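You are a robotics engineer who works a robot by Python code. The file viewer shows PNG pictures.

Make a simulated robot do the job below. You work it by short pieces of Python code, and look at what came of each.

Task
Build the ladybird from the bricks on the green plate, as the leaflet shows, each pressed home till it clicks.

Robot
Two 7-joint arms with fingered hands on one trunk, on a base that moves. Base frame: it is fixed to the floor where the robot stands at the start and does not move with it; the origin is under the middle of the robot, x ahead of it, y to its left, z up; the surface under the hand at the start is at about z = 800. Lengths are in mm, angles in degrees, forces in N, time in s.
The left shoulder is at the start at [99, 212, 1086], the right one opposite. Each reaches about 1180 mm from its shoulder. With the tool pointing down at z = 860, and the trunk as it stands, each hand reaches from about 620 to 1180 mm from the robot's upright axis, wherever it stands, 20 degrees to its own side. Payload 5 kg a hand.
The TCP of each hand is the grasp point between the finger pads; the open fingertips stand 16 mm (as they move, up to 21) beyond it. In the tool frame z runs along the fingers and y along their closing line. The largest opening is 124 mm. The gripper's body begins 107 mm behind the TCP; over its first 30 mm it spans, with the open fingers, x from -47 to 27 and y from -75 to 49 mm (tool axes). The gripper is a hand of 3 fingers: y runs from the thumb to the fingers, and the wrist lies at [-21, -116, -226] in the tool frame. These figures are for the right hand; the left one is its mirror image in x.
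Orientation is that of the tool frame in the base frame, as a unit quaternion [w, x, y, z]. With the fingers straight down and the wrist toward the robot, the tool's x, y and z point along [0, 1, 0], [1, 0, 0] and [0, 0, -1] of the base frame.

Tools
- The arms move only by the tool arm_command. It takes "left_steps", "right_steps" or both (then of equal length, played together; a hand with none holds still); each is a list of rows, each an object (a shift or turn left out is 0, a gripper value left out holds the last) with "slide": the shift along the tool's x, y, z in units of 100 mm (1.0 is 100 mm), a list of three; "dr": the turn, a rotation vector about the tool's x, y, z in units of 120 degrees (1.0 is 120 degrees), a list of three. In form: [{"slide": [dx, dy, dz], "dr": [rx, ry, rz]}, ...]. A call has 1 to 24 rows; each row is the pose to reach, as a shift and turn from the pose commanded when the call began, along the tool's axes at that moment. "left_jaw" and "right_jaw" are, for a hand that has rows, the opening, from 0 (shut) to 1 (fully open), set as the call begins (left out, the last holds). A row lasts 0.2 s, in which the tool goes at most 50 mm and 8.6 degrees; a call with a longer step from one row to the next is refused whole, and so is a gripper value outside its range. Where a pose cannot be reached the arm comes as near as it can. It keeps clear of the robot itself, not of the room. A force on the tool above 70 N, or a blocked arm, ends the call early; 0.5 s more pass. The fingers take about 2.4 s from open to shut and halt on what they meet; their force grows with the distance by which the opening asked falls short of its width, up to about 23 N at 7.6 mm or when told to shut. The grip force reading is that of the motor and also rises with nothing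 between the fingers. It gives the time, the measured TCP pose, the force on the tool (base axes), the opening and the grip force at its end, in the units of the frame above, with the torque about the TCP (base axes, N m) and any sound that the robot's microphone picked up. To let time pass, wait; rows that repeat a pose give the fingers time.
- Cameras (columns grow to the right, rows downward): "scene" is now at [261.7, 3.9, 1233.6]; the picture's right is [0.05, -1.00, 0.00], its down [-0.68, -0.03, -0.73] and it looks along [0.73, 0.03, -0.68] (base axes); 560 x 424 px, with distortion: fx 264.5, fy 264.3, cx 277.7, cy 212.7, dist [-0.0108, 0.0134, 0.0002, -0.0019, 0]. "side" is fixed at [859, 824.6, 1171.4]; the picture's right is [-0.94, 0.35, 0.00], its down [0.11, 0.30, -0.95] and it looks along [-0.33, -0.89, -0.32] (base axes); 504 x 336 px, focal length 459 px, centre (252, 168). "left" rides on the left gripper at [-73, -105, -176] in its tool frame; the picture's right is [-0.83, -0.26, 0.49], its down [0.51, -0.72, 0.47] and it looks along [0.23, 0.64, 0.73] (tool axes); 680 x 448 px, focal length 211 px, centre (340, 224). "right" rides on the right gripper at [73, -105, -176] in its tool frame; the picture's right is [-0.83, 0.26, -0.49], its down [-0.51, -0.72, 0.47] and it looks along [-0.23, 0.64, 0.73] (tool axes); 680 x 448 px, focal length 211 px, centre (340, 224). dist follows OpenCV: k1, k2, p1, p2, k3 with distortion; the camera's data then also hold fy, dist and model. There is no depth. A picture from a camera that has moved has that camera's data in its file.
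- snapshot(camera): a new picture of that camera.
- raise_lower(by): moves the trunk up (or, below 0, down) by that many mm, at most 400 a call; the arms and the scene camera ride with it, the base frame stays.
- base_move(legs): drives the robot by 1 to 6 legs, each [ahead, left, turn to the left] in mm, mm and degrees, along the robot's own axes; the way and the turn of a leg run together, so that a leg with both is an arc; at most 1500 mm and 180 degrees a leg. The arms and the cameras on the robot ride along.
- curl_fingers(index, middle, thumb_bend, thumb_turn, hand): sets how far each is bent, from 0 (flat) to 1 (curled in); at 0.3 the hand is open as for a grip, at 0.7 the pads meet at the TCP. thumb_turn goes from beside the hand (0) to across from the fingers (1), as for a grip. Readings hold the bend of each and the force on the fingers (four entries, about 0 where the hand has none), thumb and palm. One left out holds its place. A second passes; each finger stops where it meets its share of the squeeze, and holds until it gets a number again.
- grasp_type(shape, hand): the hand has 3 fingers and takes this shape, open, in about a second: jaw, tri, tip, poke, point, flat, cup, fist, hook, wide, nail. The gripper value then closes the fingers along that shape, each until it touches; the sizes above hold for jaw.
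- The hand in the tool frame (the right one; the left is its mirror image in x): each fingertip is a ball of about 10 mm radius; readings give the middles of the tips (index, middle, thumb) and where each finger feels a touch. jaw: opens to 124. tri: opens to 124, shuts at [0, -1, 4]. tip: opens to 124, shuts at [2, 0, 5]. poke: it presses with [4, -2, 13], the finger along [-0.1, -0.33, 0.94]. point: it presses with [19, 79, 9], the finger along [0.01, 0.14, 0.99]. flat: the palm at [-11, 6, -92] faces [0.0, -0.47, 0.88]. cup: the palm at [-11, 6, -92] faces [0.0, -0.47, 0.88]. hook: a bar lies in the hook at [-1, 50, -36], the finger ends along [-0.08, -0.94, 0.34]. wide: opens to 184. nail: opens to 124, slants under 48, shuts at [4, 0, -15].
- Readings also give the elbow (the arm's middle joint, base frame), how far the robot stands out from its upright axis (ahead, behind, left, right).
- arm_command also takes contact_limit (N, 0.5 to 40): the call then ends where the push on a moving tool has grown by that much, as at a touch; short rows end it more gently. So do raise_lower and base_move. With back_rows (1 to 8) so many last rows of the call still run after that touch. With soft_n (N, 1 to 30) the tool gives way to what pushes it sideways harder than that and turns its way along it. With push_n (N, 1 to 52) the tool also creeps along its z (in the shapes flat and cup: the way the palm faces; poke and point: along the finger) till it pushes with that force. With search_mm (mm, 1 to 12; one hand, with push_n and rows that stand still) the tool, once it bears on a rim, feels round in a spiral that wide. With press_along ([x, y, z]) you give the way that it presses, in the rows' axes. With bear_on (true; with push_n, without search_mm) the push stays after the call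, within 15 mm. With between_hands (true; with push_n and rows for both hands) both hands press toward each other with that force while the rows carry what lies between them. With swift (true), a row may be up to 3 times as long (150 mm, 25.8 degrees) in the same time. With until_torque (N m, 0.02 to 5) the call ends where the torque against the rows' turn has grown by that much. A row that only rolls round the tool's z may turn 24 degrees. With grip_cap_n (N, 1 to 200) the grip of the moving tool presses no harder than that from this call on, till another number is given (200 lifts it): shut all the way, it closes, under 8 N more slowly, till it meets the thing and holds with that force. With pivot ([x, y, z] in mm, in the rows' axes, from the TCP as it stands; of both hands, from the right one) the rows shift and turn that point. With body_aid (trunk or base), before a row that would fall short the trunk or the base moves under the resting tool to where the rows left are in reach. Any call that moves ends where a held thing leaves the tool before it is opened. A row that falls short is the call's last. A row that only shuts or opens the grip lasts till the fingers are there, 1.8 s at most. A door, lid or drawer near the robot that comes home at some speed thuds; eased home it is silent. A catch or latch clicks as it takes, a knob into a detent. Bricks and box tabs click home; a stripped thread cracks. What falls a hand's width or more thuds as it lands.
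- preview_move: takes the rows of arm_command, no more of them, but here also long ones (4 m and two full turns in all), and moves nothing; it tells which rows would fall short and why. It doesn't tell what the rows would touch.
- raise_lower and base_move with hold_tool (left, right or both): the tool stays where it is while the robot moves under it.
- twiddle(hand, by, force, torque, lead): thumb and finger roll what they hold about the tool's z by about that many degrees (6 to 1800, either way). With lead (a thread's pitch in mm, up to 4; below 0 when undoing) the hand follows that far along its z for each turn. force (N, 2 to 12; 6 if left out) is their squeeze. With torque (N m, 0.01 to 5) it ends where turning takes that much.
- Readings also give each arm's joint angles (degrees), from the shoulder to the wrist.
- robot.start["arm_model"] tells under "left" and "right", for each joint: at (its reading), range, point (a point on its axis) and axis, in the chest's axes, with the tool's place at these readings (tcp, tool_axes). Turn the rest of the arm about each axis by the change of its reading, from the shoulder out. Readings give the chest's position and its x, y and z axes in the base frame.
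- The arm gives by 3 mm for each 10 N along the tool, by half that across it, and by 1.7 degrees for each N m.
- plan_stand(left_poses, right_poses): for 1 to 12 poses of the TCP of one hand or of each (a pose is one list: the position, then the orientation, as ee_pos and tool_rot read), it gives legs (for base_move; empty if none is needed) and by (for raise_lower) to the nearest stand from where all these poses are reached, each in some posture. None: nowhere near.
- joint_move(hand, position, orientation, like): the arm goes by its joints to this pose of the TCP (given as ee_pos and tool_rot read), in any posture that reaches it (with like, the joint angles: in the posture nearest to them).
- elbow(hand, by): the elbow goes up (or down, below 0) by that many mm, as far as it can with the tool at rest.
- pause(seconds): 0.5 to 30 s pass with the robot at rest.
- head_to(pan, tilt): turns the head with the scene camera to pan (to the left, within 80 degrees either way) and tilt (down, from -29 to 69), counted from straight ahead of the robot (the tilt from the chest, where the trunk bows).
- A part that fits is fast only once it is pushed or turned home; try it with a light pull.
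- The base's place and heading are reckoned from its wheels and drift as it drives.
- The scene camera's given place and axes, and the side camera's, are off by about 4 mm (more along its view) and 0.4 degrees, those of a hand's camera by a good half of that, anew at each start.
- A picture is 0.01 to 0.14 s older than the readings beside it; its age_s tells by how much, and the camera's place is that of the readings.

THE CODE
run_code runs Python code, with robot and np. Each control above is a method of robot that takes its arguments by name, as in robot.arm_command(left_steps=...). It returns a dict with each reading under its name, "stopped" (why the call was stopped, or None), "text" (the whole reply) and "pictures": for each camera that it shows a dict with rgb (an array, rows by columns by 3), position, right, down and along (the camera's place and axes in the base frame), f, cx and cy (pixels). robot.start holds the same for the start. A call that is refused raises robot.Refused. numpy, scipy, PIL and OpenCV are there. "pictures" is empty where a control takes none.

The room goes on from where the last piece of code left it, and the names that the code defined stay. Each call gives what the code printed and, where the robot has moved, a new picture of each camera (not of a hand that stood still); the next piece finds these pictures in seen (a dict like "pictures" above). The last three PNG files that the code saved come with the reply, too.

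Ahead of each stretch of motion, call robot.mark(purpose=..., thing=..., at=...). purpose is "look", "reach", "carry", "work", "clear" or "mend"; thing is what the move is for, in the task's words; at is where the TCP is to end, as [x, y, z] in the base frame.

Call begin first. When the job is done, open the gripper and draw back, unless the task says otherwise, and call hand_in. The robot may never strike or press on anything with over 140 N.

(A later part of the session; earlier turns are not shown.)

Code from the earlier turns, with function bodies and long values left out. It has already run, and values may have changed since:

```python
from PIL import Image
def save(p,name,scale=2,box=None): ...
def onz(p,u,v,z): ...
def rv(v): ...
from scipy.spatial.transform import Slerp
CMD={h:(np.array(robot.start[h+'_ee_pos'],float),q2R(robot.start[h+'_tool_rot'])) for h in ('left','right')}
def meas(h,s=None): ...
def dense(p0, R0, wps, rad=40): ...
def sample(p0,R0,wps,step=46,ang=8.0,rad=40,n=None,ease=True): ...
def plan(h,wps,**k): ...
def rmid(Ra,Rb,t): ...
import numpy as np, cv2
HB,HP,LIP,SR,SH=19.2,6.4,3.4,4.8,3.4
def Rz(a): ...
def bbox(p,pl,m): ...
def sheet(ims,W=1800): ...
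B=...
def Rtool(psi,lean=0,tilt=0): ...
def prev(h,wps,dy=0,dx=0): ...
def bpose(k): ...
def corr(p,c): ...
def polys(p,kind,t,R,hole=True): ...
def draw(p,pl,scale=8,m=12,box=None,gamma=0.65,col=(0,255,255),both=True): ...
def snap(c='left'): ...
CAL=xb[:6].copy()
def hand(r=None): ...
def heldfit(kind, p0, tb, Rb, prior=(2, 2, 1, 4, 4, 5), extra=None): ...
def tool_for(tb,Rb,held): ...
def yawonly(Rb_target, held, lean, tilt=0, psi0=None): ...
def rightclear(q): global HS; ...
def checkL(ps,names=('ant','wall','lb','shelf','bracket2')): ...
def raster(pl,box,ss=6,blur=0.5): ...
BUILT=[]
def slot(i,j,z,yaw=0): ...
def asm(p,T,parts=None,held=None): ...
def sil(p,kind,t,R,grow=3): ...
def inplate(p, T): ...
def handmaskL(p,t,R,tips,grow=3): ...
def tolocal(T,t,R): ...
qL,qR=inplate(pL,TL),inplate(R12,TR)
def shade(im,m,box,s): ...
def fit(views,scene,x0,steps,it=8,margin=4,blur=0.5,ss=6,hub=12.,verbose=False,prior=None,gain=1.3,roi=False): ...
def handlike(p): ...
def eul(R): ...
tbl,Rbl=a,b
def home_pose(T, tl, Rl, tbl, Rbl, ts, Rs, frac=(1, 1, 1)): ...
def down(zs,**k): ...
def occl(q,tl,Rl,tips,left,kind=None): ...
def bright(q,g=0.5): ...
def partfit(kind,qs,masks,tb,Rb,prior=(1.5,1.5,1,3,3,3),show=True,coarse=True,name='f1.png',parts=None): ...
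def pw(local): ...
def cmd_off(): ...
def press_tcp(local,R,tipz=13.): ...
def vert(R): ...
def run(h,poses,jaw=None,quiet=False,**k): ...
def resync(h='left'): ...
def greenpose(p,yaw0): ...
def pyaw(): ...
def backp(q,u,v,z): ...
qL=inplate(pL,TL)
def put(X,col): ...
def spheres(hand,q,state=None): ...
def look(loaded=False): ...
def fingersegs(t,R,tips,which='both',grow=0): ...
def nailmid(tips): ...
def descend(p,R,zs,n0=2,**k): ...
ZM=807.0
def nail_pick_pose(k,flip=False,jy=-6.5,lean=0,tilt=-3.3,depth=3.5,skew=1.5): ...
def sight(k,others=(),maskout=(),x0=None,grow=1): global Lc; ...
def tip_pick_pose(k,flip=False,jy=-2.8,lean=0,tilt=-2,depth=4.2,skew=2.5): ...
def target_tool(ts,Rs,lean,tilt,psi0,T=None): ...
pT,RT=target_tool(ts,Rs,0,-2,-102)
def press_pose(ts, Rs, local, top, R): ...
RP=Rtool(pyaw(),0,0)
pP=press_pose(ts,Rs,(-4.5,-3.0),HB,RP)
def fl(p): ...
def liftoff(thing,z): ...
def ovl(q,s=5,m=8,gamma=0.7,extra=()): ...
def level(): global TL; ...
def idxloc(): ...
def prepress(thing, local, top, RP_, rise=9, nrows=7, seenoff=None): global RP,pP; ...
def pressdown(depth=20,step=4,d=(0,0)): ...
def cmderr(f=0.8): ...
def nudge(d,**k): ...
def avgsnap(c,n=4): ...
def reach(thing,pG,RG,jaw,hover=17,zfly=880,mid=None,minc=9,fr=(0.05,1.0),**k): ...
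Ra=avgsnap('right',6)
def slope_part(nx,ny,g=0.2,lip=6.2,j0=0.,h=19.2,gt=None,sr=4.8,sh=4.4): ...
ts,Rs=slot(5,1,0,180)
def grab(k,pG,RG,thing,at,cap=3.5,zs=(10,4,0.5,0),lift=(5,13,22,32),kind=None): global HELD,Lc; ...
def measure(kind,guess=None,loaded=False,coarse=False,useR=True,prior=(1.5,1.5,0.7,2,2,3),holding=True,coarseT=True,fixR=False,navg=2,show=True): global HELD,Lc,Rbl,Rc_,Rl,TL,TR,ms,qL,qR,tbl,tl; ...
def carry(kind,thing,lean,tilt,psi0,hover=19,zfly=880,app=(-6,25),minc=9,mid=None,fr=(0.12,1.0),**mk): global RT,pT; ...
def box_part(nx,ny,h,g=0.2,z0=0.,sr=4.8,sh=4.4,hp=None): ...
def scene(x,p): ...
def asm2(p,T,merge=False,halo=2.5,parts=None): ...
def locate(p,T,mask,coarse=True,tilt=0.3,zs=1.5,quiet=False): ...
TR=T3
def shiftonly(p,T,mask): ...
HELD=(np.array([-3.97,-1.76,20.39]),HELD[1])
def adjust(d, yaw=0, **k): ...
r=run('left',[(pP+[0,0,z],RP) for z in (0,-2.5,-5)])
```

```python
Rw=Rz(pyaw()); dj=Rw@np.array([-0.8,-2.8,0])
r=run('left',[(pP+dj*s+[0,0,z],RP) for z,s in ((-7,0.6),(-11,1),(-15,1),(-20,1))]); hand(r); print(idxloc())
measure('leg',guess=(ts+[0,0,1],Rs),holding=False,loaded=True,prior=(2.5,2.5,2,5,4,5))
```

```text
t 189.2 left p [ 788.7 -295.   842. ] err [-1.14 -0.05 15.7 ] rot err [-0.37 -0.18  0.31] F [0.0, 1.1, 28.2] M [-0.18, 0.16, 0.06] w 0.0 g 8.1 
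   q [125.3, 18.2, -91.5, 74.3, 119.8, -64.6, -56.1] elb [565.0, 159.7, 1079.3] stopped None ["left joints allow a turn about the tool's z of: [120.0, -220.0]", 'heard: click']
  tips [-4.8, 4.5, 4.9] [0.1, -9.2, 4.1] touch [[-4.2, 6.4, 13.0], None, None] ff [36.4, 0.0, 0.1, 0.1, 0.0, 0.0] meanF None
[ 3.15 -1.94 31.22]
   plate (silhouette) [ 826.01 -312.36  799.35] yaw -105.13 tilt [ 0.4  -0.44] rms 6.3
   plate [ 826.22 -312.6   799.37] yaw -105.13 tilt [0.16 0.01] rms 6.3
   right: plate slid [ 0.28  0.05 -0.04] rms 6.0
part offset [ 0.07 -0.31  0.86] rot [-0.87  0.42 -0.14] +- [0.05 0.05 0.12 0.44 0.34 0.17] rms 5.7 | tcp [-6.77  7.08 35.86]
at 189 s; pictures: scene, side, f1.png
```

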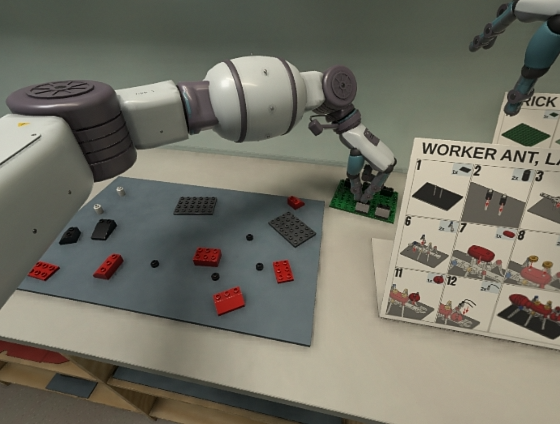

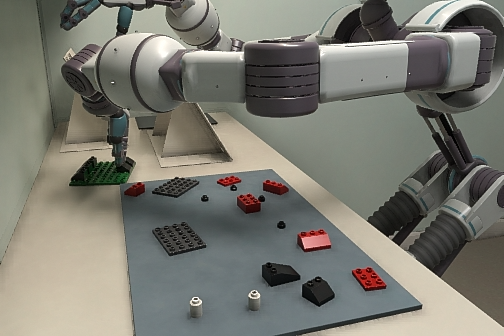

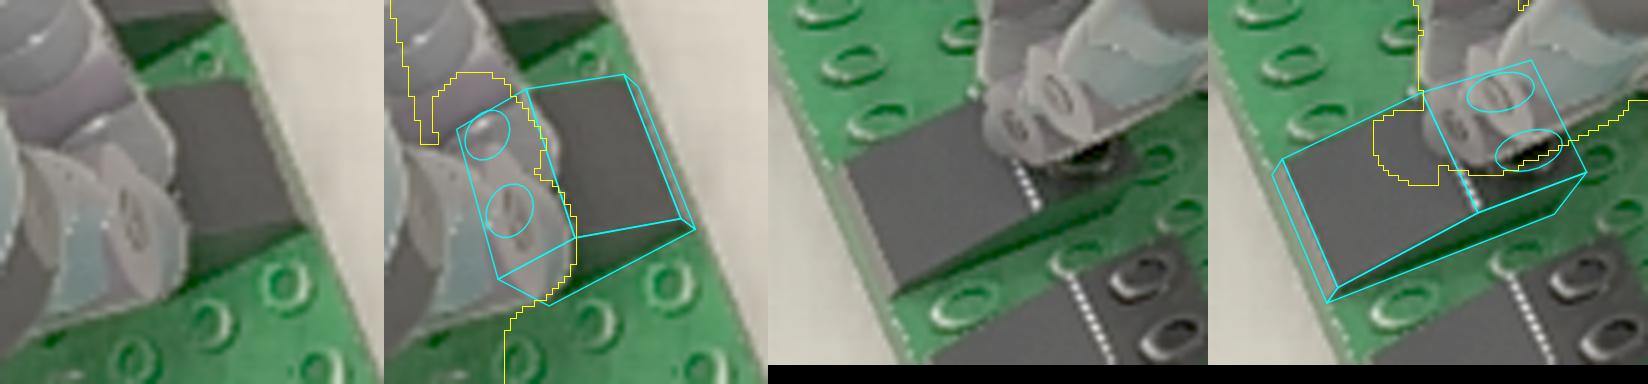

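```python
BUILT.append(('leg',ts,Rs))
liftoff('leg 5 (black slope)',858)
B['F'][1:]=[587.5,350.2,20.0]
pG,RG=tip_pick_pose('F',flip=True,depth=3.5); print(pG)
checkL([(pG+[0,0,17],RG),(pG,RG)])
```

```text
[588.14 346.36 826.93]
2 rows {'ant': (571, 16), 'lb': (811, 16), 'wall': (258, 10), 'shelf': (218, 14), 'bracket2': (219, 10)} right arm 718 elbow z 1090 q [ 130.   72.  -99.   92.  118. -113. -133.] ikerr 0.3
at 190 s; pictures: scene, left, side
```

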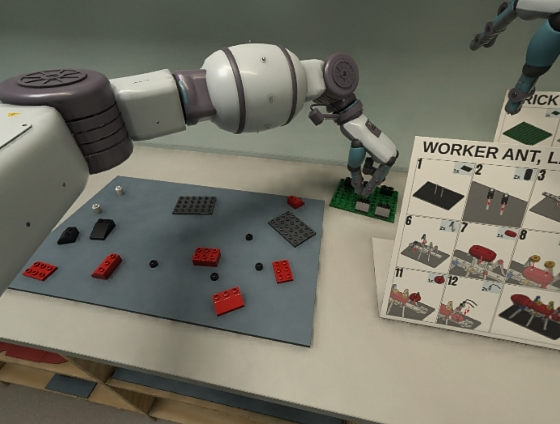

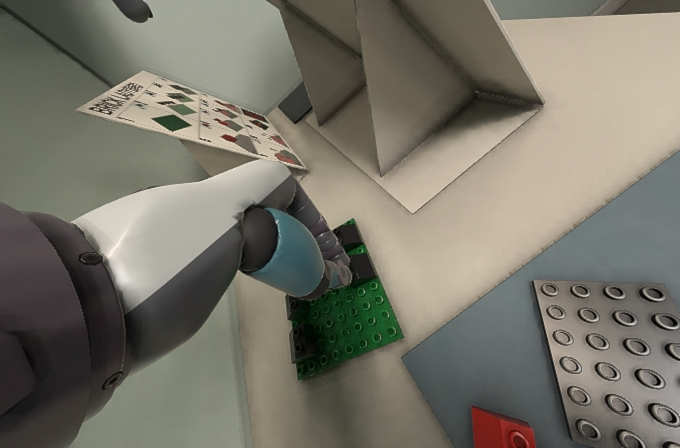

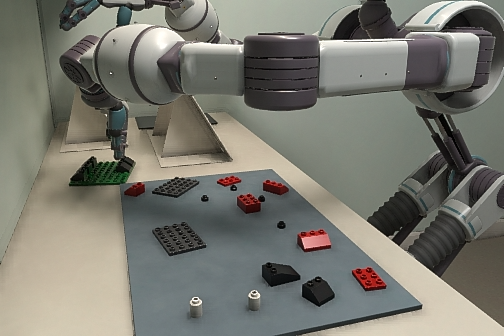

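```python
p0,R0=CMD['left']; d=pG-p0
wps=[(np.r_[p0[:2]+0.07*d[:2],880],rmid(R0,RG,0.03)),(np.r_[p0[:2]+0.5*d[:2],880],rmid(R0,RG,0.5)),(np.r_[pG[:2]-0.04*d[:2],872],RG),(pG+[0,0,17],RG),(pG,RG),(pG+[0,0,32],RG)]
print(prev('left',wps))
for lean in (0,5,-5):
    p_,R_=tip_pick_pose('F',flip=True,depth=3.5,lean=lean); checkL([(p_+[0,0,32],R_)])
```

```text
every row is in reach
left fingertips at the last pose, as now bent (base frame): [[579.0, 348.0, 855.0], [596.0, 337.0, 930.0], [593.0, 349.0, 855.0]]
1 rows {'ant': (570, 16), 'lb': (810, 16), 'wall': (258, 10), 'shelf': (195, 14), 'bracket2': (219, 10)} right arm 715 elbow z 1126 q [ 143.   71. -112.   92.  122. -112. -134.] ikerr 0.0
1 rows {'ant': (574, 16), 'lb': (814, 16), 'wall': (266, 10), 'shelf': (206, 14), 'bracket2': (226, 10)} right arm 726 elbow z 1099 q [ 133.   74.  -99.   91.  122. -114. -135.] ikerr 0.0
1 rows {'ant': (567, 16), 'lb': (806, 16), 'wall': (249, 10), 'shelf': (194, 14), 'bracket2': (211, 10)} right arm 704 elbow z 1131 q [ 144.   69. -114.   92.  121. -114. -131.] ikerr 0.0
at 190 s; pictures: scene, side
```

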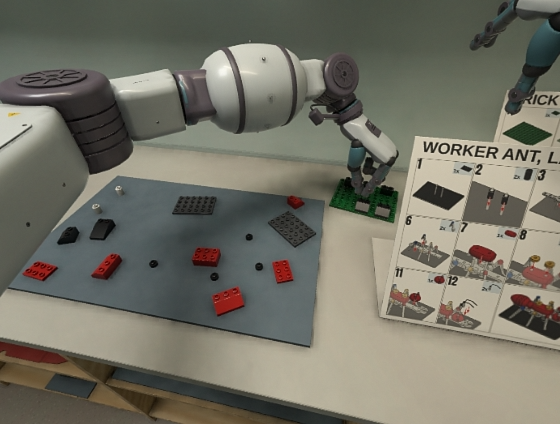

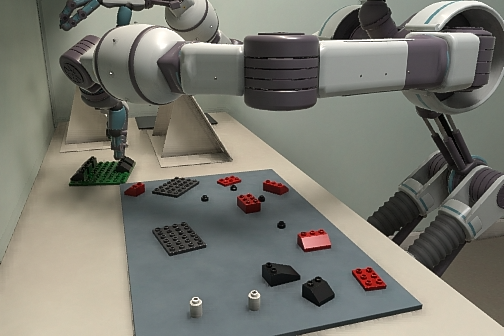

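```python
r=reach('leg 6 (black slope)',pG,RG,0.39,fr=(0.03,0.98))
if r: sight('F',others=('head',),grow=0)
```

```text
17 rows {'ant': (54, 5), 'lb': (206, 5), 'wall': (103, 10), 'shelf': (193, 14), 'bracket2': (114, 10)} right arm 187 elbow z 1083 q [ 133.   72. -101.   92.  120. -114. -133.] ikerr 0.1
t 194.1 left p [584.7 348.2 845.9] err [-3.44  1.84  1.97] rot err [-0.22 -0.22  0.19] F [-0.6, -0.2, 0.1] M [-0.04, -0.05, 0.02] w 47.5 g 0.1 
   q [128.7, 72.5, -95.5, 91.9, 118.6, -114.8, -132.4] elb [277.7, 489.6, 1090.4] stopped None ["left joints allow a turn about the tool's z of: [40.0, -290.0]"]
  tips [-2.0, 34.5, 5.2] [-0.1, -35.1, 3.8] touch None ff [0.1, 0.0, 0.0, 0.0, 0.1, 0.1] meanF None
F [586.71 348.56  18.9 ] was [587.5 350.2  20. ] rms 5.6 tool-cmd [-3.49  1.59  1.78]
head [619.94 294.36  71.71] [614.6 288.1  92.7]
at 194 s; pictures: scene, left, side, f1.png
```

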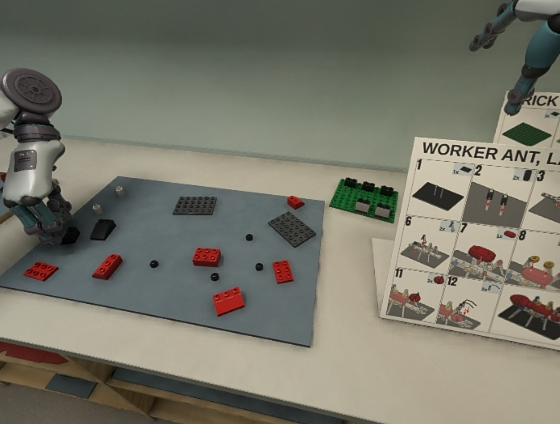

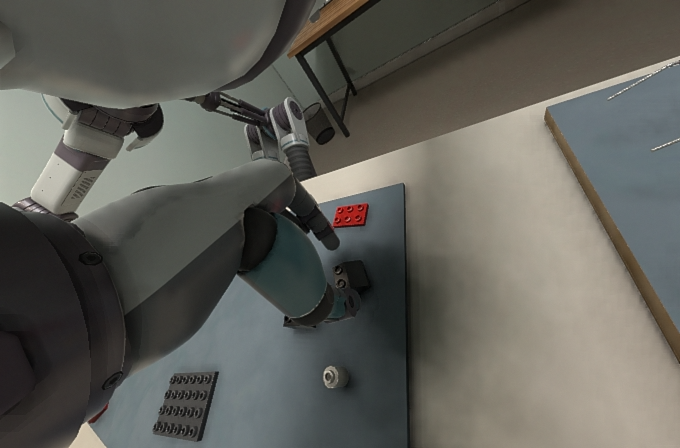

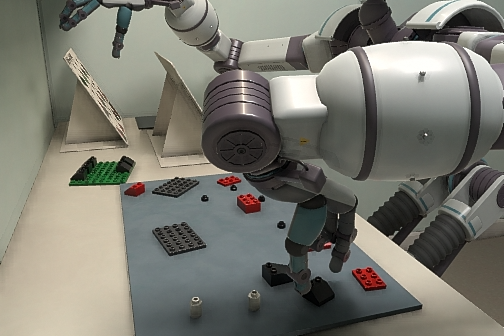

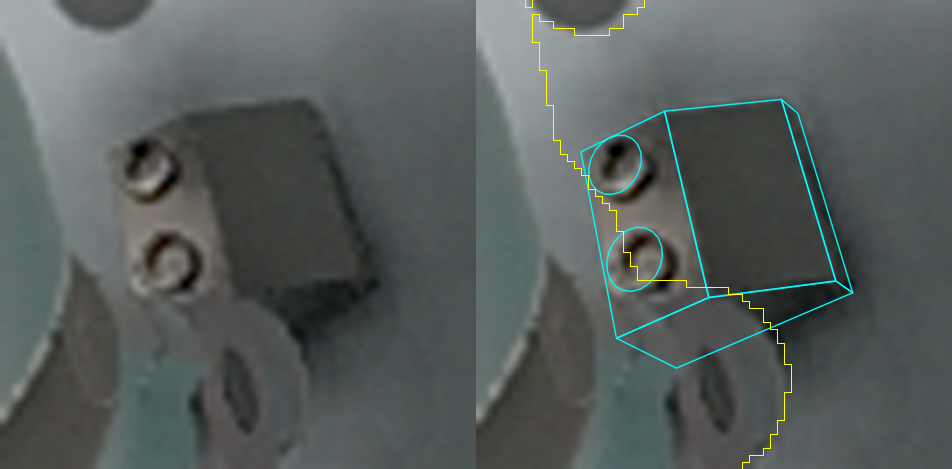

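```python
B['head'][1:]=[614.8,287.6,92.8]
B['F'][1:]=[586.8,348.9,19.2]
pG0,RG=tip_pick_pose('F',flip=True,depth=3.5); cmd_e=cmderr(0.7); pG=pG0-cmd_e*[1,1,0.6]
ts,Rs=slot(2,1,0,180)
r=descend(pG,RG,[10,4,0.5,0]); print('from ideal',meas('left')[0]-pG0)
```

```text
t 195.1 left p [587.9 344.8 826.4] err [-1.93  0.86  0.22] rot err [-0.01 -0.1   0.16] F [-0.7, 0.5, 0.3] M [-0.02, -0.03, -0.01] w 47.5 g 0.0 
   q [127.0, 71.8, -95.7, 91.8, 117.4, -113.5, -133.4] elb [283.1, 488.8, 1087.0] stopped None ["left joints allow a turn about the tool's z of: [40.0, -290.0]"]
  tips [-2.0, 34.5, 5.2] [-0.1, -35.1, 3.8] touch None ff [0.0, 0.1, 0.0, 0.0, 0.0, 0.0] meanF None
  above target [-1.93  0.86  0.22]
from ideal [ 0.51 -0.25 -0.53]
at 195 s; pictures: scene, left, side
```

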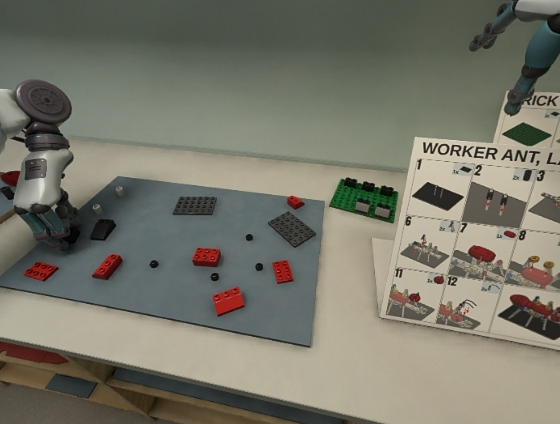

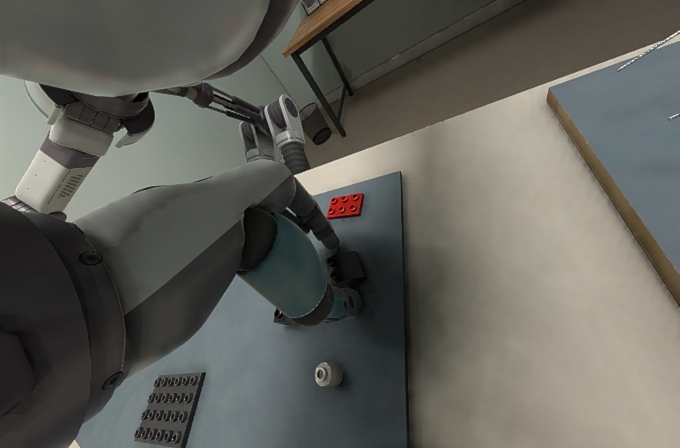

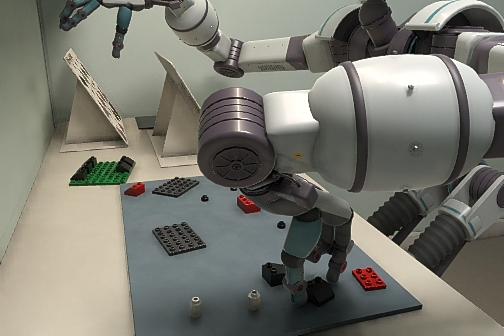

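```python
def freeR():
    global TR,Ra
    Ra=avgsnap('right',4); TR=locate(Ra,TR,None,tilt=0.5,quiet=True)
def close_on(k,cap=3.5):
    global HELD
    r=run('left',[CMD['left']],jaw=0.0,grip_cap_n=cap); hand(r)
    Lc=look(); t,R=Lc['tool']; tb,Rb=bpose(k); HELD=(R.T@(tb-t),R.T@Rb)
    tips=np.array(r['left_fingertips']); mid=0.5*(tips[0]+tips[2]); print('held at',HELD[0],'tips mid',mid,'apart',np.linalg.norm(tips[0]-tips[2]).round(1))
    return r,mid
def carry(kind,thing,lean,tilt,psi0,hover=19,zfly=880,app=(-6,25),minc=9,mid=None,fr=(0.08,1.0),lift=True,**mk):
    global pT,RT
    pT,RT=target_tool(ts,Rs,lean,tilt,psi0); print('target',pT,eul(RT@HELD[1]))
    p0,R0=CMD['left']; d=pT-p0; L=np.linalg.norm(d[:2]); f=min(0.3,40/L); zf=max(zfly,pT[2]+hover+30)
    ps=[(p0+[0,0,z],R0) for z in (4,14)] if lift else []
    s0=ps[-1] if lift else (p0,R0)
    ps+=sample(*s0,([(p0+[0,0,36],R0,14)] if lift else [])+[(np.r_[p0[:2]+f*d[:2],zf],rmid(R0,RT,fr[0]),30)]+(mid or [])+[(np.r_[pT[:2]+app,zf-5],rmid(R0,RT,fr[1]),25),(pT+[0,0,hover],RT)])
    c=checkL(ps)
    if c<minc or len(ps)>24: print('NOT RUN'); return None
    robot.mark(purpose='carry',thing=thing,at=fl(pT+[0,0,5]))
    r=run('left',ps); hand(r)
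    if not r['stopped']: measure(kind,**mk)
    return r
freeR()
r,mid=close_on('F')
if r['left_grip_width']>12:
    HELD=(np.r_[HELD[0][0],mid[1]+0.3,HELD[0][2]],HELD[1])
    r=carry('leg','leg 6 (black slope)',0,-2,-104,hover=21,app=(3,25),fixR=True,coarse=True)
```

```text
plate [ 827.17 -317.23  801.35] yaw -106.05 tilt [0.05 0.23] rms 6.1
t 196.6 left p [587.9 344.7 826.7] err [-1.93  0.76  0.52] rot err [-0.   -0.1   0.32] F [-0.7, 0.5, 1.1] M [-0.02, -0.02, -0.01] w 24.7 g 3.5 
   q [127.0, 71.9, -95.7, 91.8, 117.4, -113.5, -133.3] elb [283.1, 488.8, 1087.0] stopped None ["left joints allow a turn about the tool's z of: [40.0, -290.0]"]
  tips [-1.9, 22.0, 6.1] [0.1, -26.8, 4.3] touch [[-2.2, 14.6, 4.7], None, [-1.2, -17.0, 4.5]] ff [4.2, 0.1, 0.0, 0.0, 4.2, 0.0] meanF [-0.01, 0.04, 0.25]
held at [-4.74 -1.12 19.33] tips mid [-0.9 -2.4  5.2] apart 48.9
target [ 796.74 -256.14  825.16] [-0.05  0.12 74.87]
18 rows {'ant': (78, 5), 'lb': (226, 5), 'wall': (96, 10), 'shelf': (166, 12), 'bracket2': (94, 10)} right arm 215 elbow z 1086 q [ 131.   22. -101.   76.  130.  -59.  -60.] ikerr 0.2
t 198.2 left p [605.3 290.  880.7] err [0. 0. 0.] rot err [0. 0. 0.] F [-0.3, 0.0, 0.0] M [0.01, -0.03, -0.01] w 9.3 g 0.0 
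   q [132.7, 68.4, -96.6, 93.2, 124.3, -112.0, -121.4] elb [309.0, 473.7, 1106.1] stopped stopped in row 6 (left hand): the held thing left the tool; the commanded pose is now the measured one ["left joints allow a turn about the tool's z of: [50.0, -280.0]", 'stopped in row 6 (left hand): the held thing left the tool; the commanded pose is now the measured one']
  tips [-3.0, 13.8, 6.0] [-0.4, -17.7, 4.3] touch None ff [0.1, 0.1, 0.0, 0.1, 0.0, 0.1] meanF None
at 198 s; pictures: scene, left, side
```

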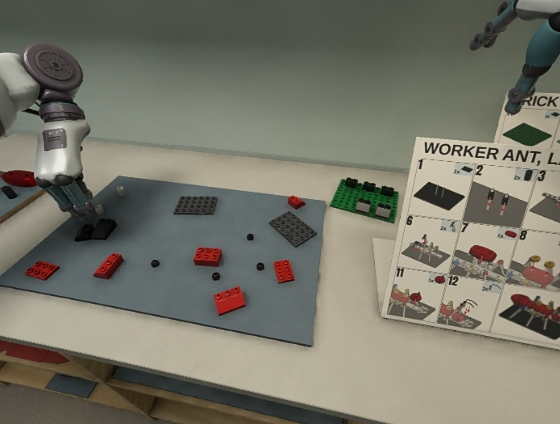

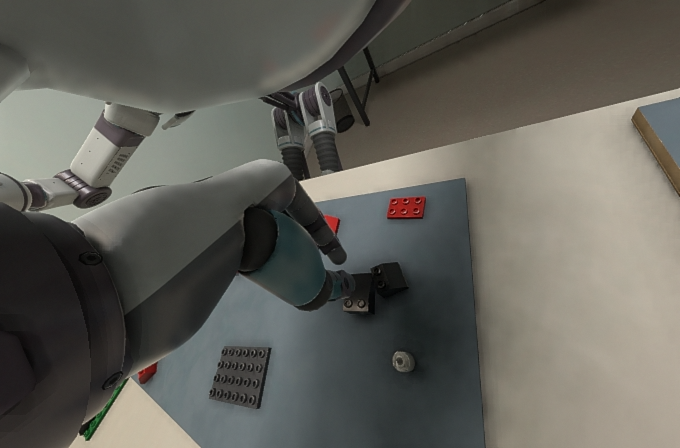

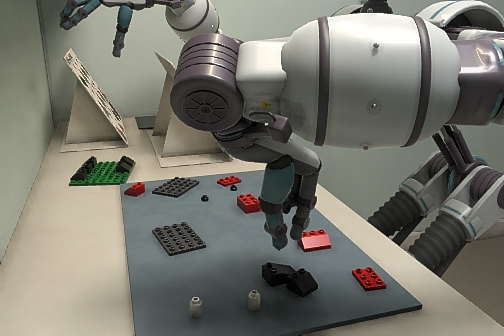

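```python
CMD['left']=meas('left')
Lc=look(); Lc['rgb']=avgsnap('left',4)['rgb']; pL=corr(Lc,CAL)
def crop(p,box,s,g=0.6):
    a,b,c,d=box; im=(255*(p['rgb'][b:d,a:c]/255.)**g).astype('u1'); return cv2.resize(im,None,fx=s,fy=s,interpolation=cv2.INTER_CUBIC)
Image.fromarray(crop(pL,(325,245,425,330),10)).save('a.png')
pSd=avgsnap('side',4); Image.fromarray(crop(pSd,(245,245,335,310),12)).save('b.png')
pS=avgsnap('scene',4); Image.fromarray(crop(pS,(60,205,130,255),14)).save('c.png')
```

```text
at 198 s; pictures: a.png, b.png, c.png
```

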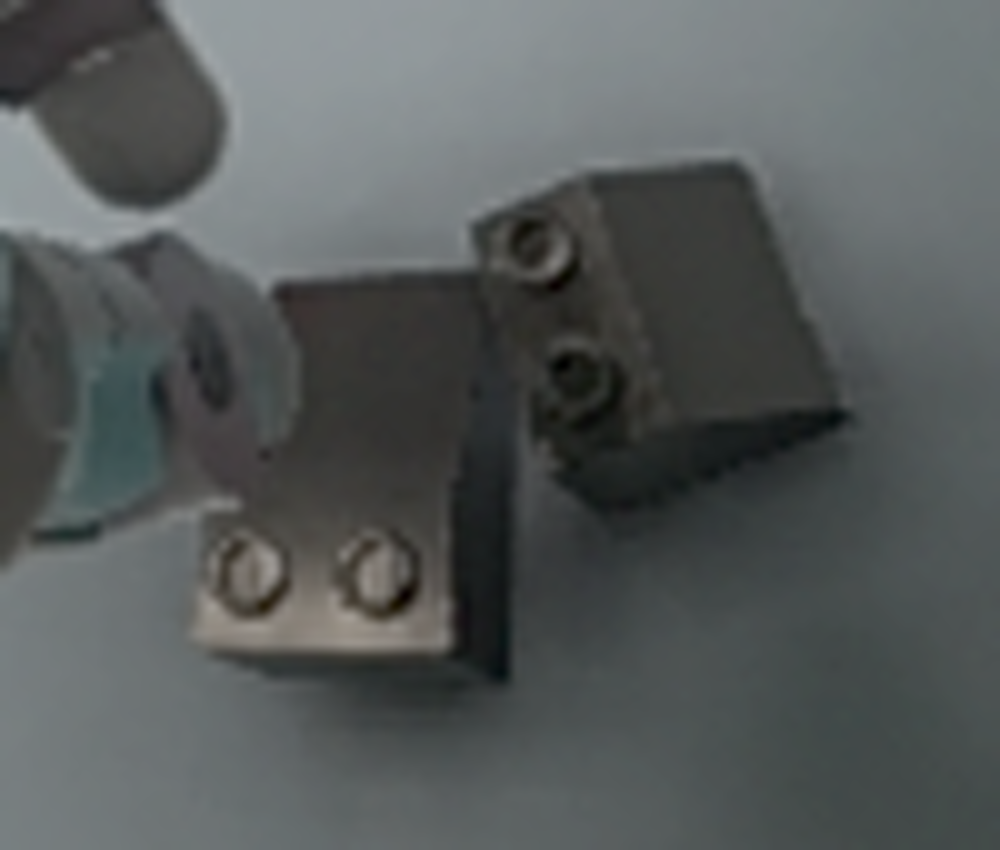

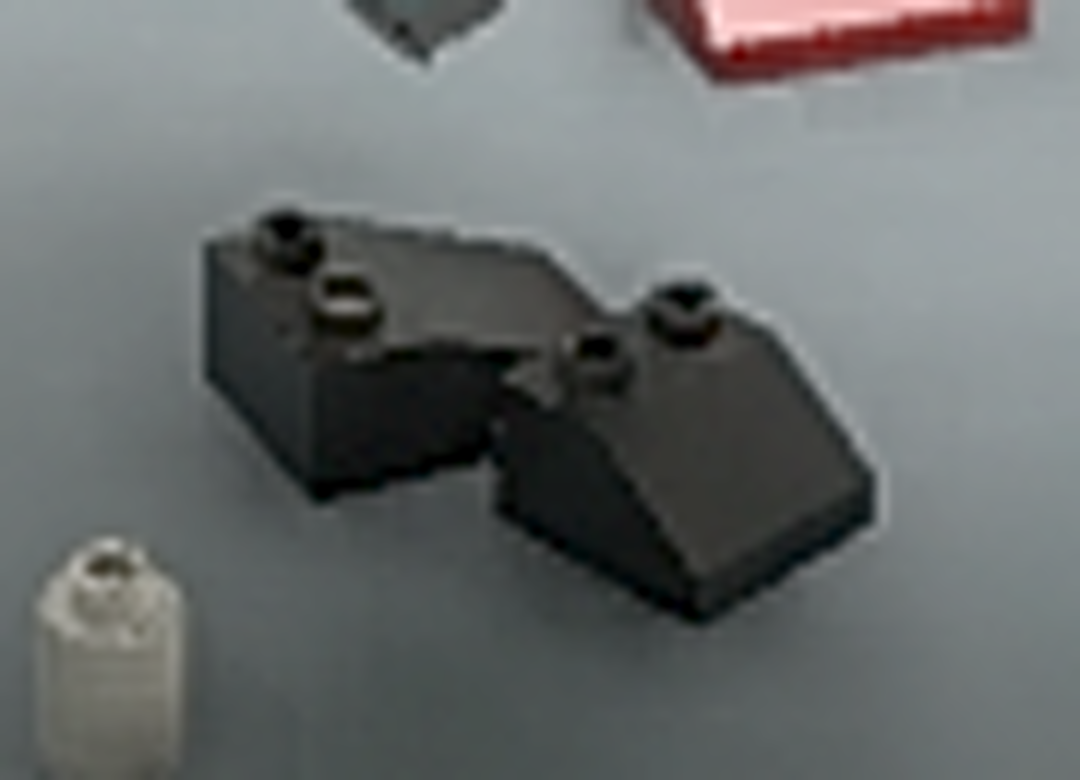

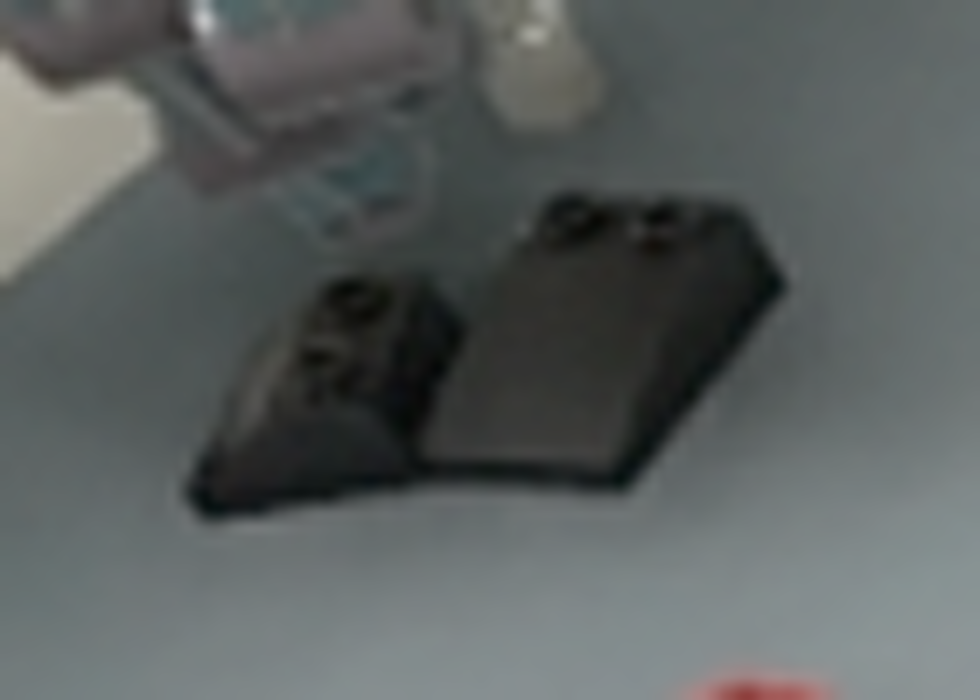

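```python
t,R=Lc['tool']; m=handmaskL(pL,t,R,Lc['tips'],1); pb=bright(pL,0.6)
c=onz(pL,(391,279),ZM+10) if False else None
def scene(x,p):
    return polys(p,'head',np.array([x[6],x[7],ZM]),Rz(x[8]))+[(5000+k,u) for k,u in polys(p,'leg',x[:3],rv(np.radians([x[3],x[4],0]))@Rz(x[5]))]
best_=None
for yaw in (20,30,40):
  for xy in ((588,322),(594,322)):
    x0=np.r_[xy,ZM,0,0,yaw,B['head'][1:]]
    x,e,s_=fit([(pb,m)],scene,x0,[.8,.8,.8,2,2,2,.8,.8,1.5],blur=1.6,it=8,hub=40,margin=6,prior=[8,8,.3,1,1,20,3,3,5])
    if best_ is None or e<best_[0]: best_=(e,x)
x,e,s_=fit([(pb,m)],scene,best_[1],[.35,.35,.35,1,1,1,.35,.35,.8],it=10,prior=[3,3,2,8,8,8,2,2,3]); print(x,e,s_)
pl=scene(x,pL); Image.fromarray(draw(pL,pl,8,box=bbox(pL,pl,8),gamma=0.55)).save('a.png'); xF=x
```

```text
[598.73 325.52 811.66   2.61  -2.43  24.03 613.51 287.53  93.13] 6.371279136839794 [0.25 0.26 0.57 0.65 0.5  0.39 0.05 0.07 0.24]
at 198 s; pictures: a.png
```

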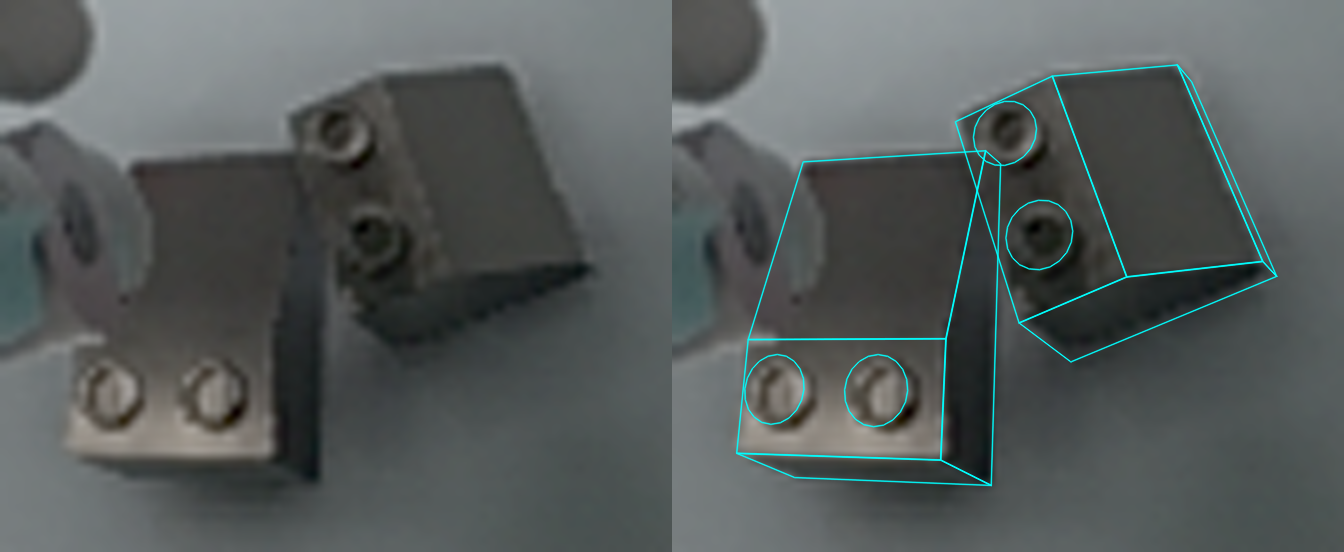

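```python
pSb=bright(pSd,0.6); pCb=bright(pS,0.6)
def scene(x,p):
    o=np.zeros(3)
    if p is pSb: o=x[9]*np.array(p['right'])+x[10]*np.array(p['down'])
    if p is pCb: o=x[11]*np.array(p['right'])+x[12]*np.array(p['down'])
    return polys(p,'head',np.array([x[6],x[7],ZM])+o,Rz(x[8]))+[(5000+k,u) for k,u in polys(p,'leg',x[:3]+o,rv(np.radians([x[3],x[4],0]))@Rz(x[5]))]
x0=np.r_[596.5,324.5,ZM,0,0,24,xF[6:9],0,0,0,0]
x,e,s_=fit([(pb,m),(pSb,None),(pCb,None)],scene,x0,[.8,.8,.8,2,2,2,.8,.8,1.5,1,1,1,1],blur=1.6,it=10,hub=40,margin=5,prior=[8,8,.5,2,2,10,1,1,2,9,9,9,9]); print(x)
x,e,s_=fit([(pb,m),(pSb,None),(pCb,None)],scene,x,[.35,.35,.35,1,1,1,.35,.35,.8,.5,.5,.5,.5],it=10,margin=3,prior=[3,3,3,8,8,8,2,2,3,3,3,3,3]); print(x,e,s_)
ims=[draw(q,scene(x,p),s,box=bbox(q,scene(x,p),6),gamma=0.55,both=False) for q,p,s in ((pL,pb,6),(pSd,pSb,8),(pS,pCb,10))]
Image.fromarray(sheet(ims)).save('a.png'); xF=x
```

```text
[598.54 323.43 807.71   1.09   0.4   24.11 614.24 288.05  91.65   0.22   3.09   4.46  -0.08]
[597.13 323.46 807.38   0.98  -1.31  23.24 613.39 287.55  92.87  -0.85   2.67   5.17  -2.15] 6.226014582344951 [0.08 0.12 0.1  0.33 0.26 0.26 0.05 0.06 0.19 0.08 0.06 0.14 0.1 ]
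at 198 s; pictures: a.png
```

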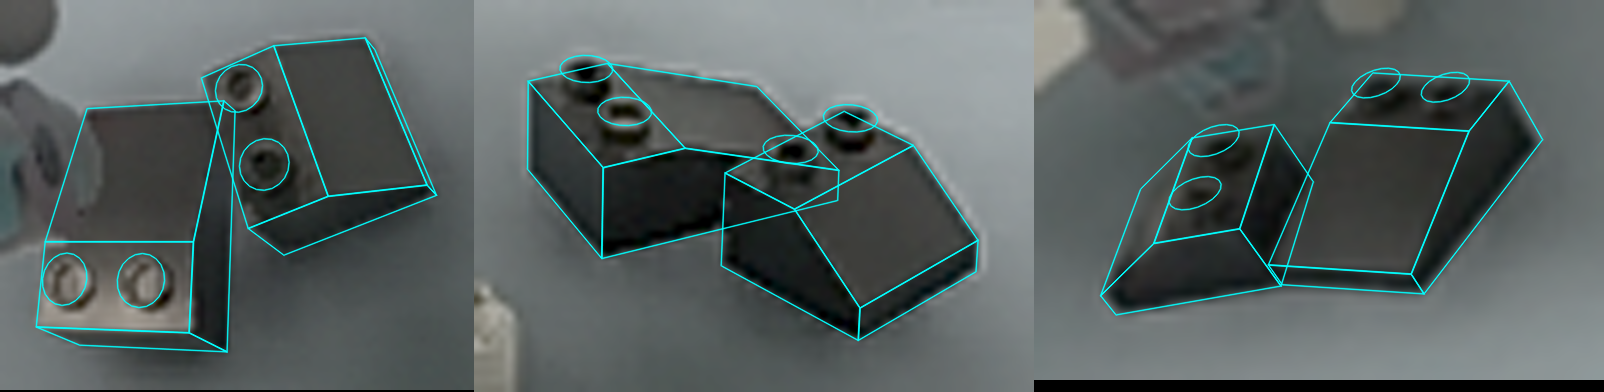

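```python
B['F'][1:]=[597.1,323.5,23.2]; B['head'][1:]=[613.8,287.6,92.8]
pG0,RG=tip_pick_pose('F',flip=True,depth=4.2,jy=-3.5); pG=pG0-np.array([-1.8,0.8,0.3])
CMD['left']=(meas('left')[0]-[-1.5,0.8,0.8],meas('left')[1])
ps=plan('left',[(pG+[0,0,40],RG,15),(pG+[0,0,17],RG)],n=6); checkL(ps)
robot.mark(purpose='mend',thing='leg 6 (black slope)',at=fl(pG0))
r=run('left',ps,jaw=0.39); hand(r)
sight('F',maskout=('head',),grow=0)
```

```text
6 rows {'ant': (548, 2), 'lb': (789, 2), 'wall': (242, 10), 'shelf': (193, 14), 'bracket2': (205, 10)} right arm 660 elbow z 1093 q [ 130.   70.  -98.   91.  121. -112. -128.] ikerr 0.2
t 200.1 left p [600.  314.9 843.7] err [-0.03 -3.36  0.77] rot err [ 0.22 -0.04  0.13] F [1.0, 0.3, -0.5] M [0.01, 0.0, 0.02] w 45.9 g 0.1 
   q [128.8, 69.9, -96.8, 91.7, 120.8, -111.4, -127.5] elb [301.5, 482.5, 1096.5] stopped None ["left joints allow a turn about the tool's z of: [50.0, -280.0]"]
  tips [0.2, 33.5, 5.1] [0.3, -34.5, 4.6] touch None ff [0.0, 0.0, 0.0, 0.0, 0.0, 0.0] meanF None
F [597.91 323.77  25.53] was [597.1 323.5  23.2] rms 5.1 tool-cmd [ 0.   -2.3   0.18]
at 200 s; pictures: scene, left, side, f1.png
```

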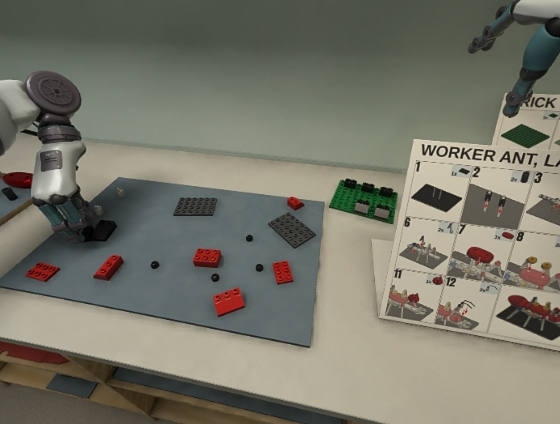

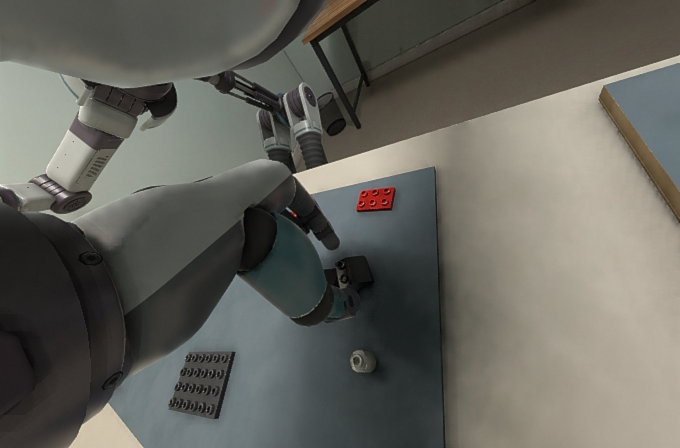

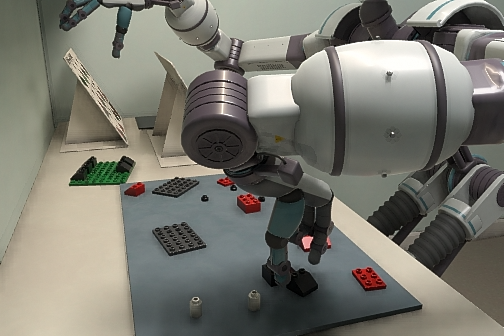

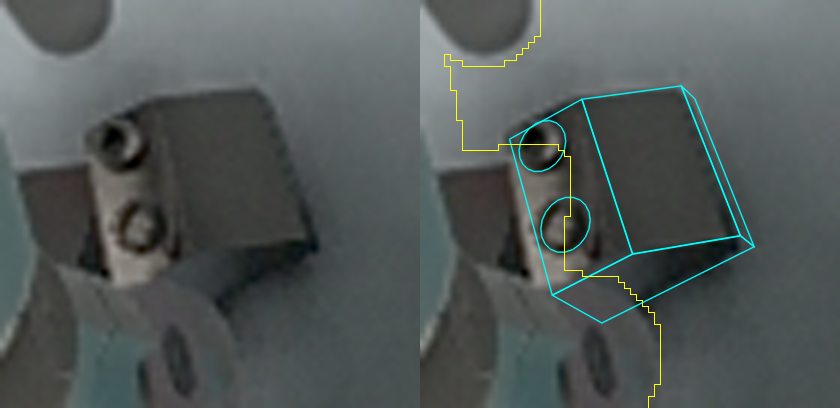

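```python
B['F'][1:]=[597.5,323.6,23.8]
pG0,RG=tip_pick_pose('F',flip=True,depth=4.2,jy=-3.5); cmd_e=cmderr(0.8); pG=pG0-cmd_e
r=descend(pG,RG,[10,4,0.5,0]); print('from ideal',meas('left')[0]-pG0)
r,mid=close_on('F',cap=4.5)
robot.mark(purpose='carry',thing='leg 6 (black slope)',at=fl(pw(ts)+[0,0,30]))
def lift(kind,zs=(4,11,20,30,38)):
    global HELD,Lc
    p0,R0=CMD['left']; H0=HELD
    r=run('left',[(p0+[0,0,z],R0) for z in zs]); hand(r)
    if r['stopped']: return r
    Lc=look(); t,R=Lc['tool']; tb,Rb,im=heldfit(kind,Lc,t+R@H0[0],R@H0[1],prior=(1.5,1.5,0.4,1.5,1.5,3)); Image.fromarray(im).save('a.png'); print(tb,eul(Rb)); HELD=(R.T@(tb-t),R.T@Rb); print('HELD',HELD[0],'expected',H0[0])
    return r
r=lift('leg')
```

```text
t 201.1 left p [598.8 318.2 826.7] err [ 0.12 -2.81  0.61] rot err [ 0.15  0.28 -0.06] F [-0.6, -0.3, 1.1] M [0.01, -0.06, -0.01] w 46.3 g 0.1 
   q [127.2, 69.9, -96.9, 91.2, 120.3, -110.3, -128.1] elb [298.8, 483.1, 1091.0] stopped None ["left joints allow a turn about the tool's z of: [50.0, -280.0]"]
  tips [-0.7, 33.4, 5.1] [0.3, -34.5, 4.6] touch None ff [0.0, 0.0, 0.0, 0.0, 0.0, 0.0] meanF None
  above target [ 0.12 -2.81  0.61]
from ideal [ 0.12 -0.97  0.47]
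t 202.4 left p [598.7 318.4 826.3] err [ 0.02 -2.61  0.21] rot err [ 0.15  0.28 -0.06] F [0.0, 0.7, 0.4] M [0.04, 0.0, -0.01] w 22.3 g 3.8 
   q [127.2, 69.9, -97.0, 91.3, 120.2, -110.3, -128.1] elb [300.3, 483.8, 1087.5] stopped None ["left joints allow a turn about the tool's z of: [50.0, -280.0]"]
  tips [-1.4, 19.8, 4.7] [0.0, -21.9, 3.1] touch [[-2.1, 15.0, 4.5], None, [-1.2, -16.5, 3.8]] ff [4.0, 0.1, 0.0, 0.0, 4.0, 0.0] meanF [0.04, -0.1, 0.53]
held at [-4.72 -1.64 19.07] tips mid [-0.7  -1.05  3.9 ] apart 41.8
t 203.9 left p [598.1 319.2 863.4] err [-0.58 -1.81 -0.69] rot err [ 0.15  0.28 -0.06] F [-0.1, 0.7, -0.7] M [0.0, 0.03, -0.01] w 22.5 g 4.8 
   q [131.4, 70.2, -97.4, 91.6, 122.2, -113.3, -126.5] elb [294.2, 482.0, 1102.8] stopped None ["left joints allow a turn about the tool's z of: [50.0, -290.0]"]
  tips [-1.4, 19.8, 4.7] [0.0, -21.9, 3.1] touch [[-2.0, 14.7, 5.4], None, [-0.9, -16.8, 2.8]] ff [4.3, 0.1, 0.1, 0.1, 4.2, 0.1] meanF None
held fit [-0.22 -0.07  0.98 -1.35 -2.13 -0.52] +- [0.11 0.08 0.14 0.29 0.35 0.22] rms 3.4
[597.35 324.01 845.6 ] [-0.85 -2.45 23.29]
HELD [-4.29 -1.93 18.01] expected [-4.72 -1.64 19.07]
at 204 s; pictures: scene, left, side, a.png
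```

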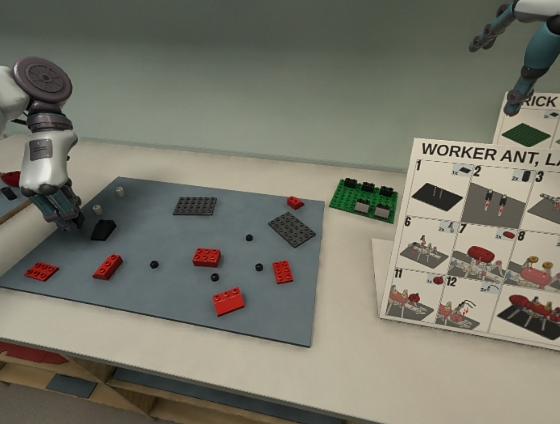

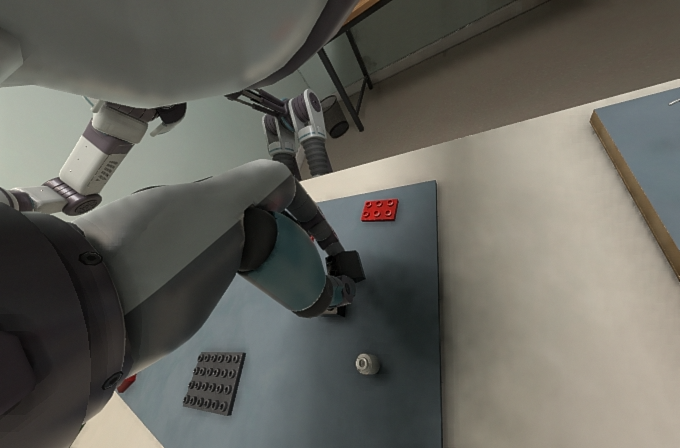

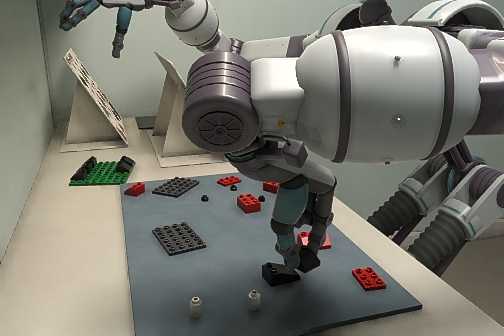

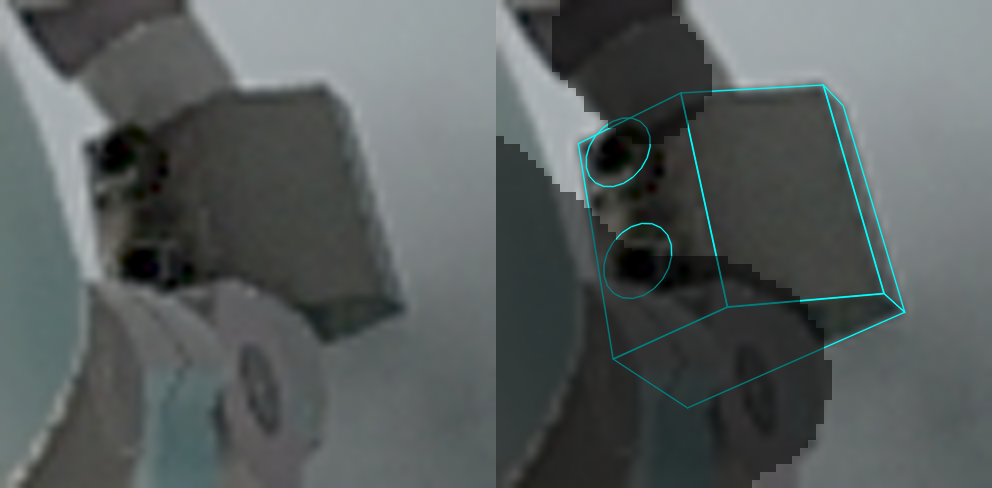

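```python
def sample(p0,R0,wps,step=46,ang=8.0,rad=40,n=None,ease=True,soft=False):
    P,Rq=dense(p0,R0,wps,rad)
    c=np.r_[0,np.cumsum(np.maximum(np.maximum(np.linalg.norm(np.diff(P,axis=0),axis=1)/step,np.degrees((Rq[:-1].inv()*Rq[1:]).magnitude())/ang),1e-7))]
    N=max(1,int(np.ceil(c[-1])))
    def prof(N):
        w=np.ones(N)
        if soft and N>=7: w[:3]=[0.25,0.5,0.78]; w[-3:]=[0.78,0.5,0.25]
        elif ease and N>=3:
            w[0]=0.55;w[-1]=0.4
            if N>=6: w[-2]=0.8
        return w
    while prof(N).sum()<c[-1]: N+=1
    if n: N=max(N,n)
    w=prof(N); s=np.minimum(np.cumsum(w)/w.sum()*c[-1],c[-1])
    sl=Slerp(c,Rq)
    return [(np.array([np.interp(x,c,P[:,k]) for k in range(3)]),sl(x).as_matrix()) for x in s]
def carry(kind,thing,lean,tilt,psi0,hover=19,zfly=878,app=(-6,25),minc=9,mid=None,fr=(0.12,1.0),step=44,**mk):
    global pT,RT
    pT,RT=target_tool(ts,Rs,lean,tilt,psi0); print('target',pT,eul(RT@HELD[1]))
    p0,R0=CMD['left']; d=pT-p0; L=np.linalg.norm(d[:2]); f=min(0.3,60/L); zf=max(zfly,pT[2]+hover+26)
    ps=plan('left',[(np.r_[p0[:2]+f*d[:2],zf],rmid(R0,RT,fr[0]),40)]+(mid or [])+[(np.r_[pT[:2]+app,zf-5],rmid(R0,RT,fr[1]),25),(pT+[0,0,hover],RT)],soft=True,step=step)
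    c=checkL(ps)
    if c<minc or len(ps)>24: print('NOT RUN'); return None
    robot.mark(purpose='carry',thing=thing,at=fl(pT+[0,0,5]))
    r=run('left',ps); hand(r)
    if not r['stopped']: measure(kind,**mk)
    return r
HELD=(np.array([-4.5,-1.3,18.8]),HELD[1])
r=carry('leg','leg 6 (black slope)',0,-2,-104,hover=21,app=(3,25),fixR=True,coarse=True,fr=(0.2,1))
```

```text
target [ 796.68 -255.31  824.61] [ 0.29 -3.09 74.82]
18 rows {'ant': (77, 7), 'lb': (227, 5), 'wall': (96, 10), 'shelf': (178, 12), 'bracket2': (96, 10)} right arm 217 elbow z 1103 q [129.  23. -98.  77. 128. -60. -59.] ikerr 0.3
t 205.2 left p [621.5 252.8 875. ] err [0. 0. 0.] rot err [0. 0. 0.] F [1.0, 0.2, -0.2] M [-0.04, -0.01, 0.01] w 9.2 g 0.1 
   q [131.7, 66.7, -95.9, 92.8, 127.7, -105.9, -111.5] elb [321.9, 468.2, 1104.1] stopped stopped in row 5 (left hand): the held thing left the tool; the commanded pose is now the measured one ["left joints allow a turn about the tool's z of: [70.0, -270.0]", 'stopped in row 5 (left hand): the held thing left the tool; the commanded pose is now the measured one']
  tips [-2.6, 14.1, 6.0] [-0.3, -17.6, 4.9] touch None ff [0.0, 0.0, 0.1, 0.0, 0.0, 0.1] meanF None
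at 205 s; pictures: scene, left, side
```

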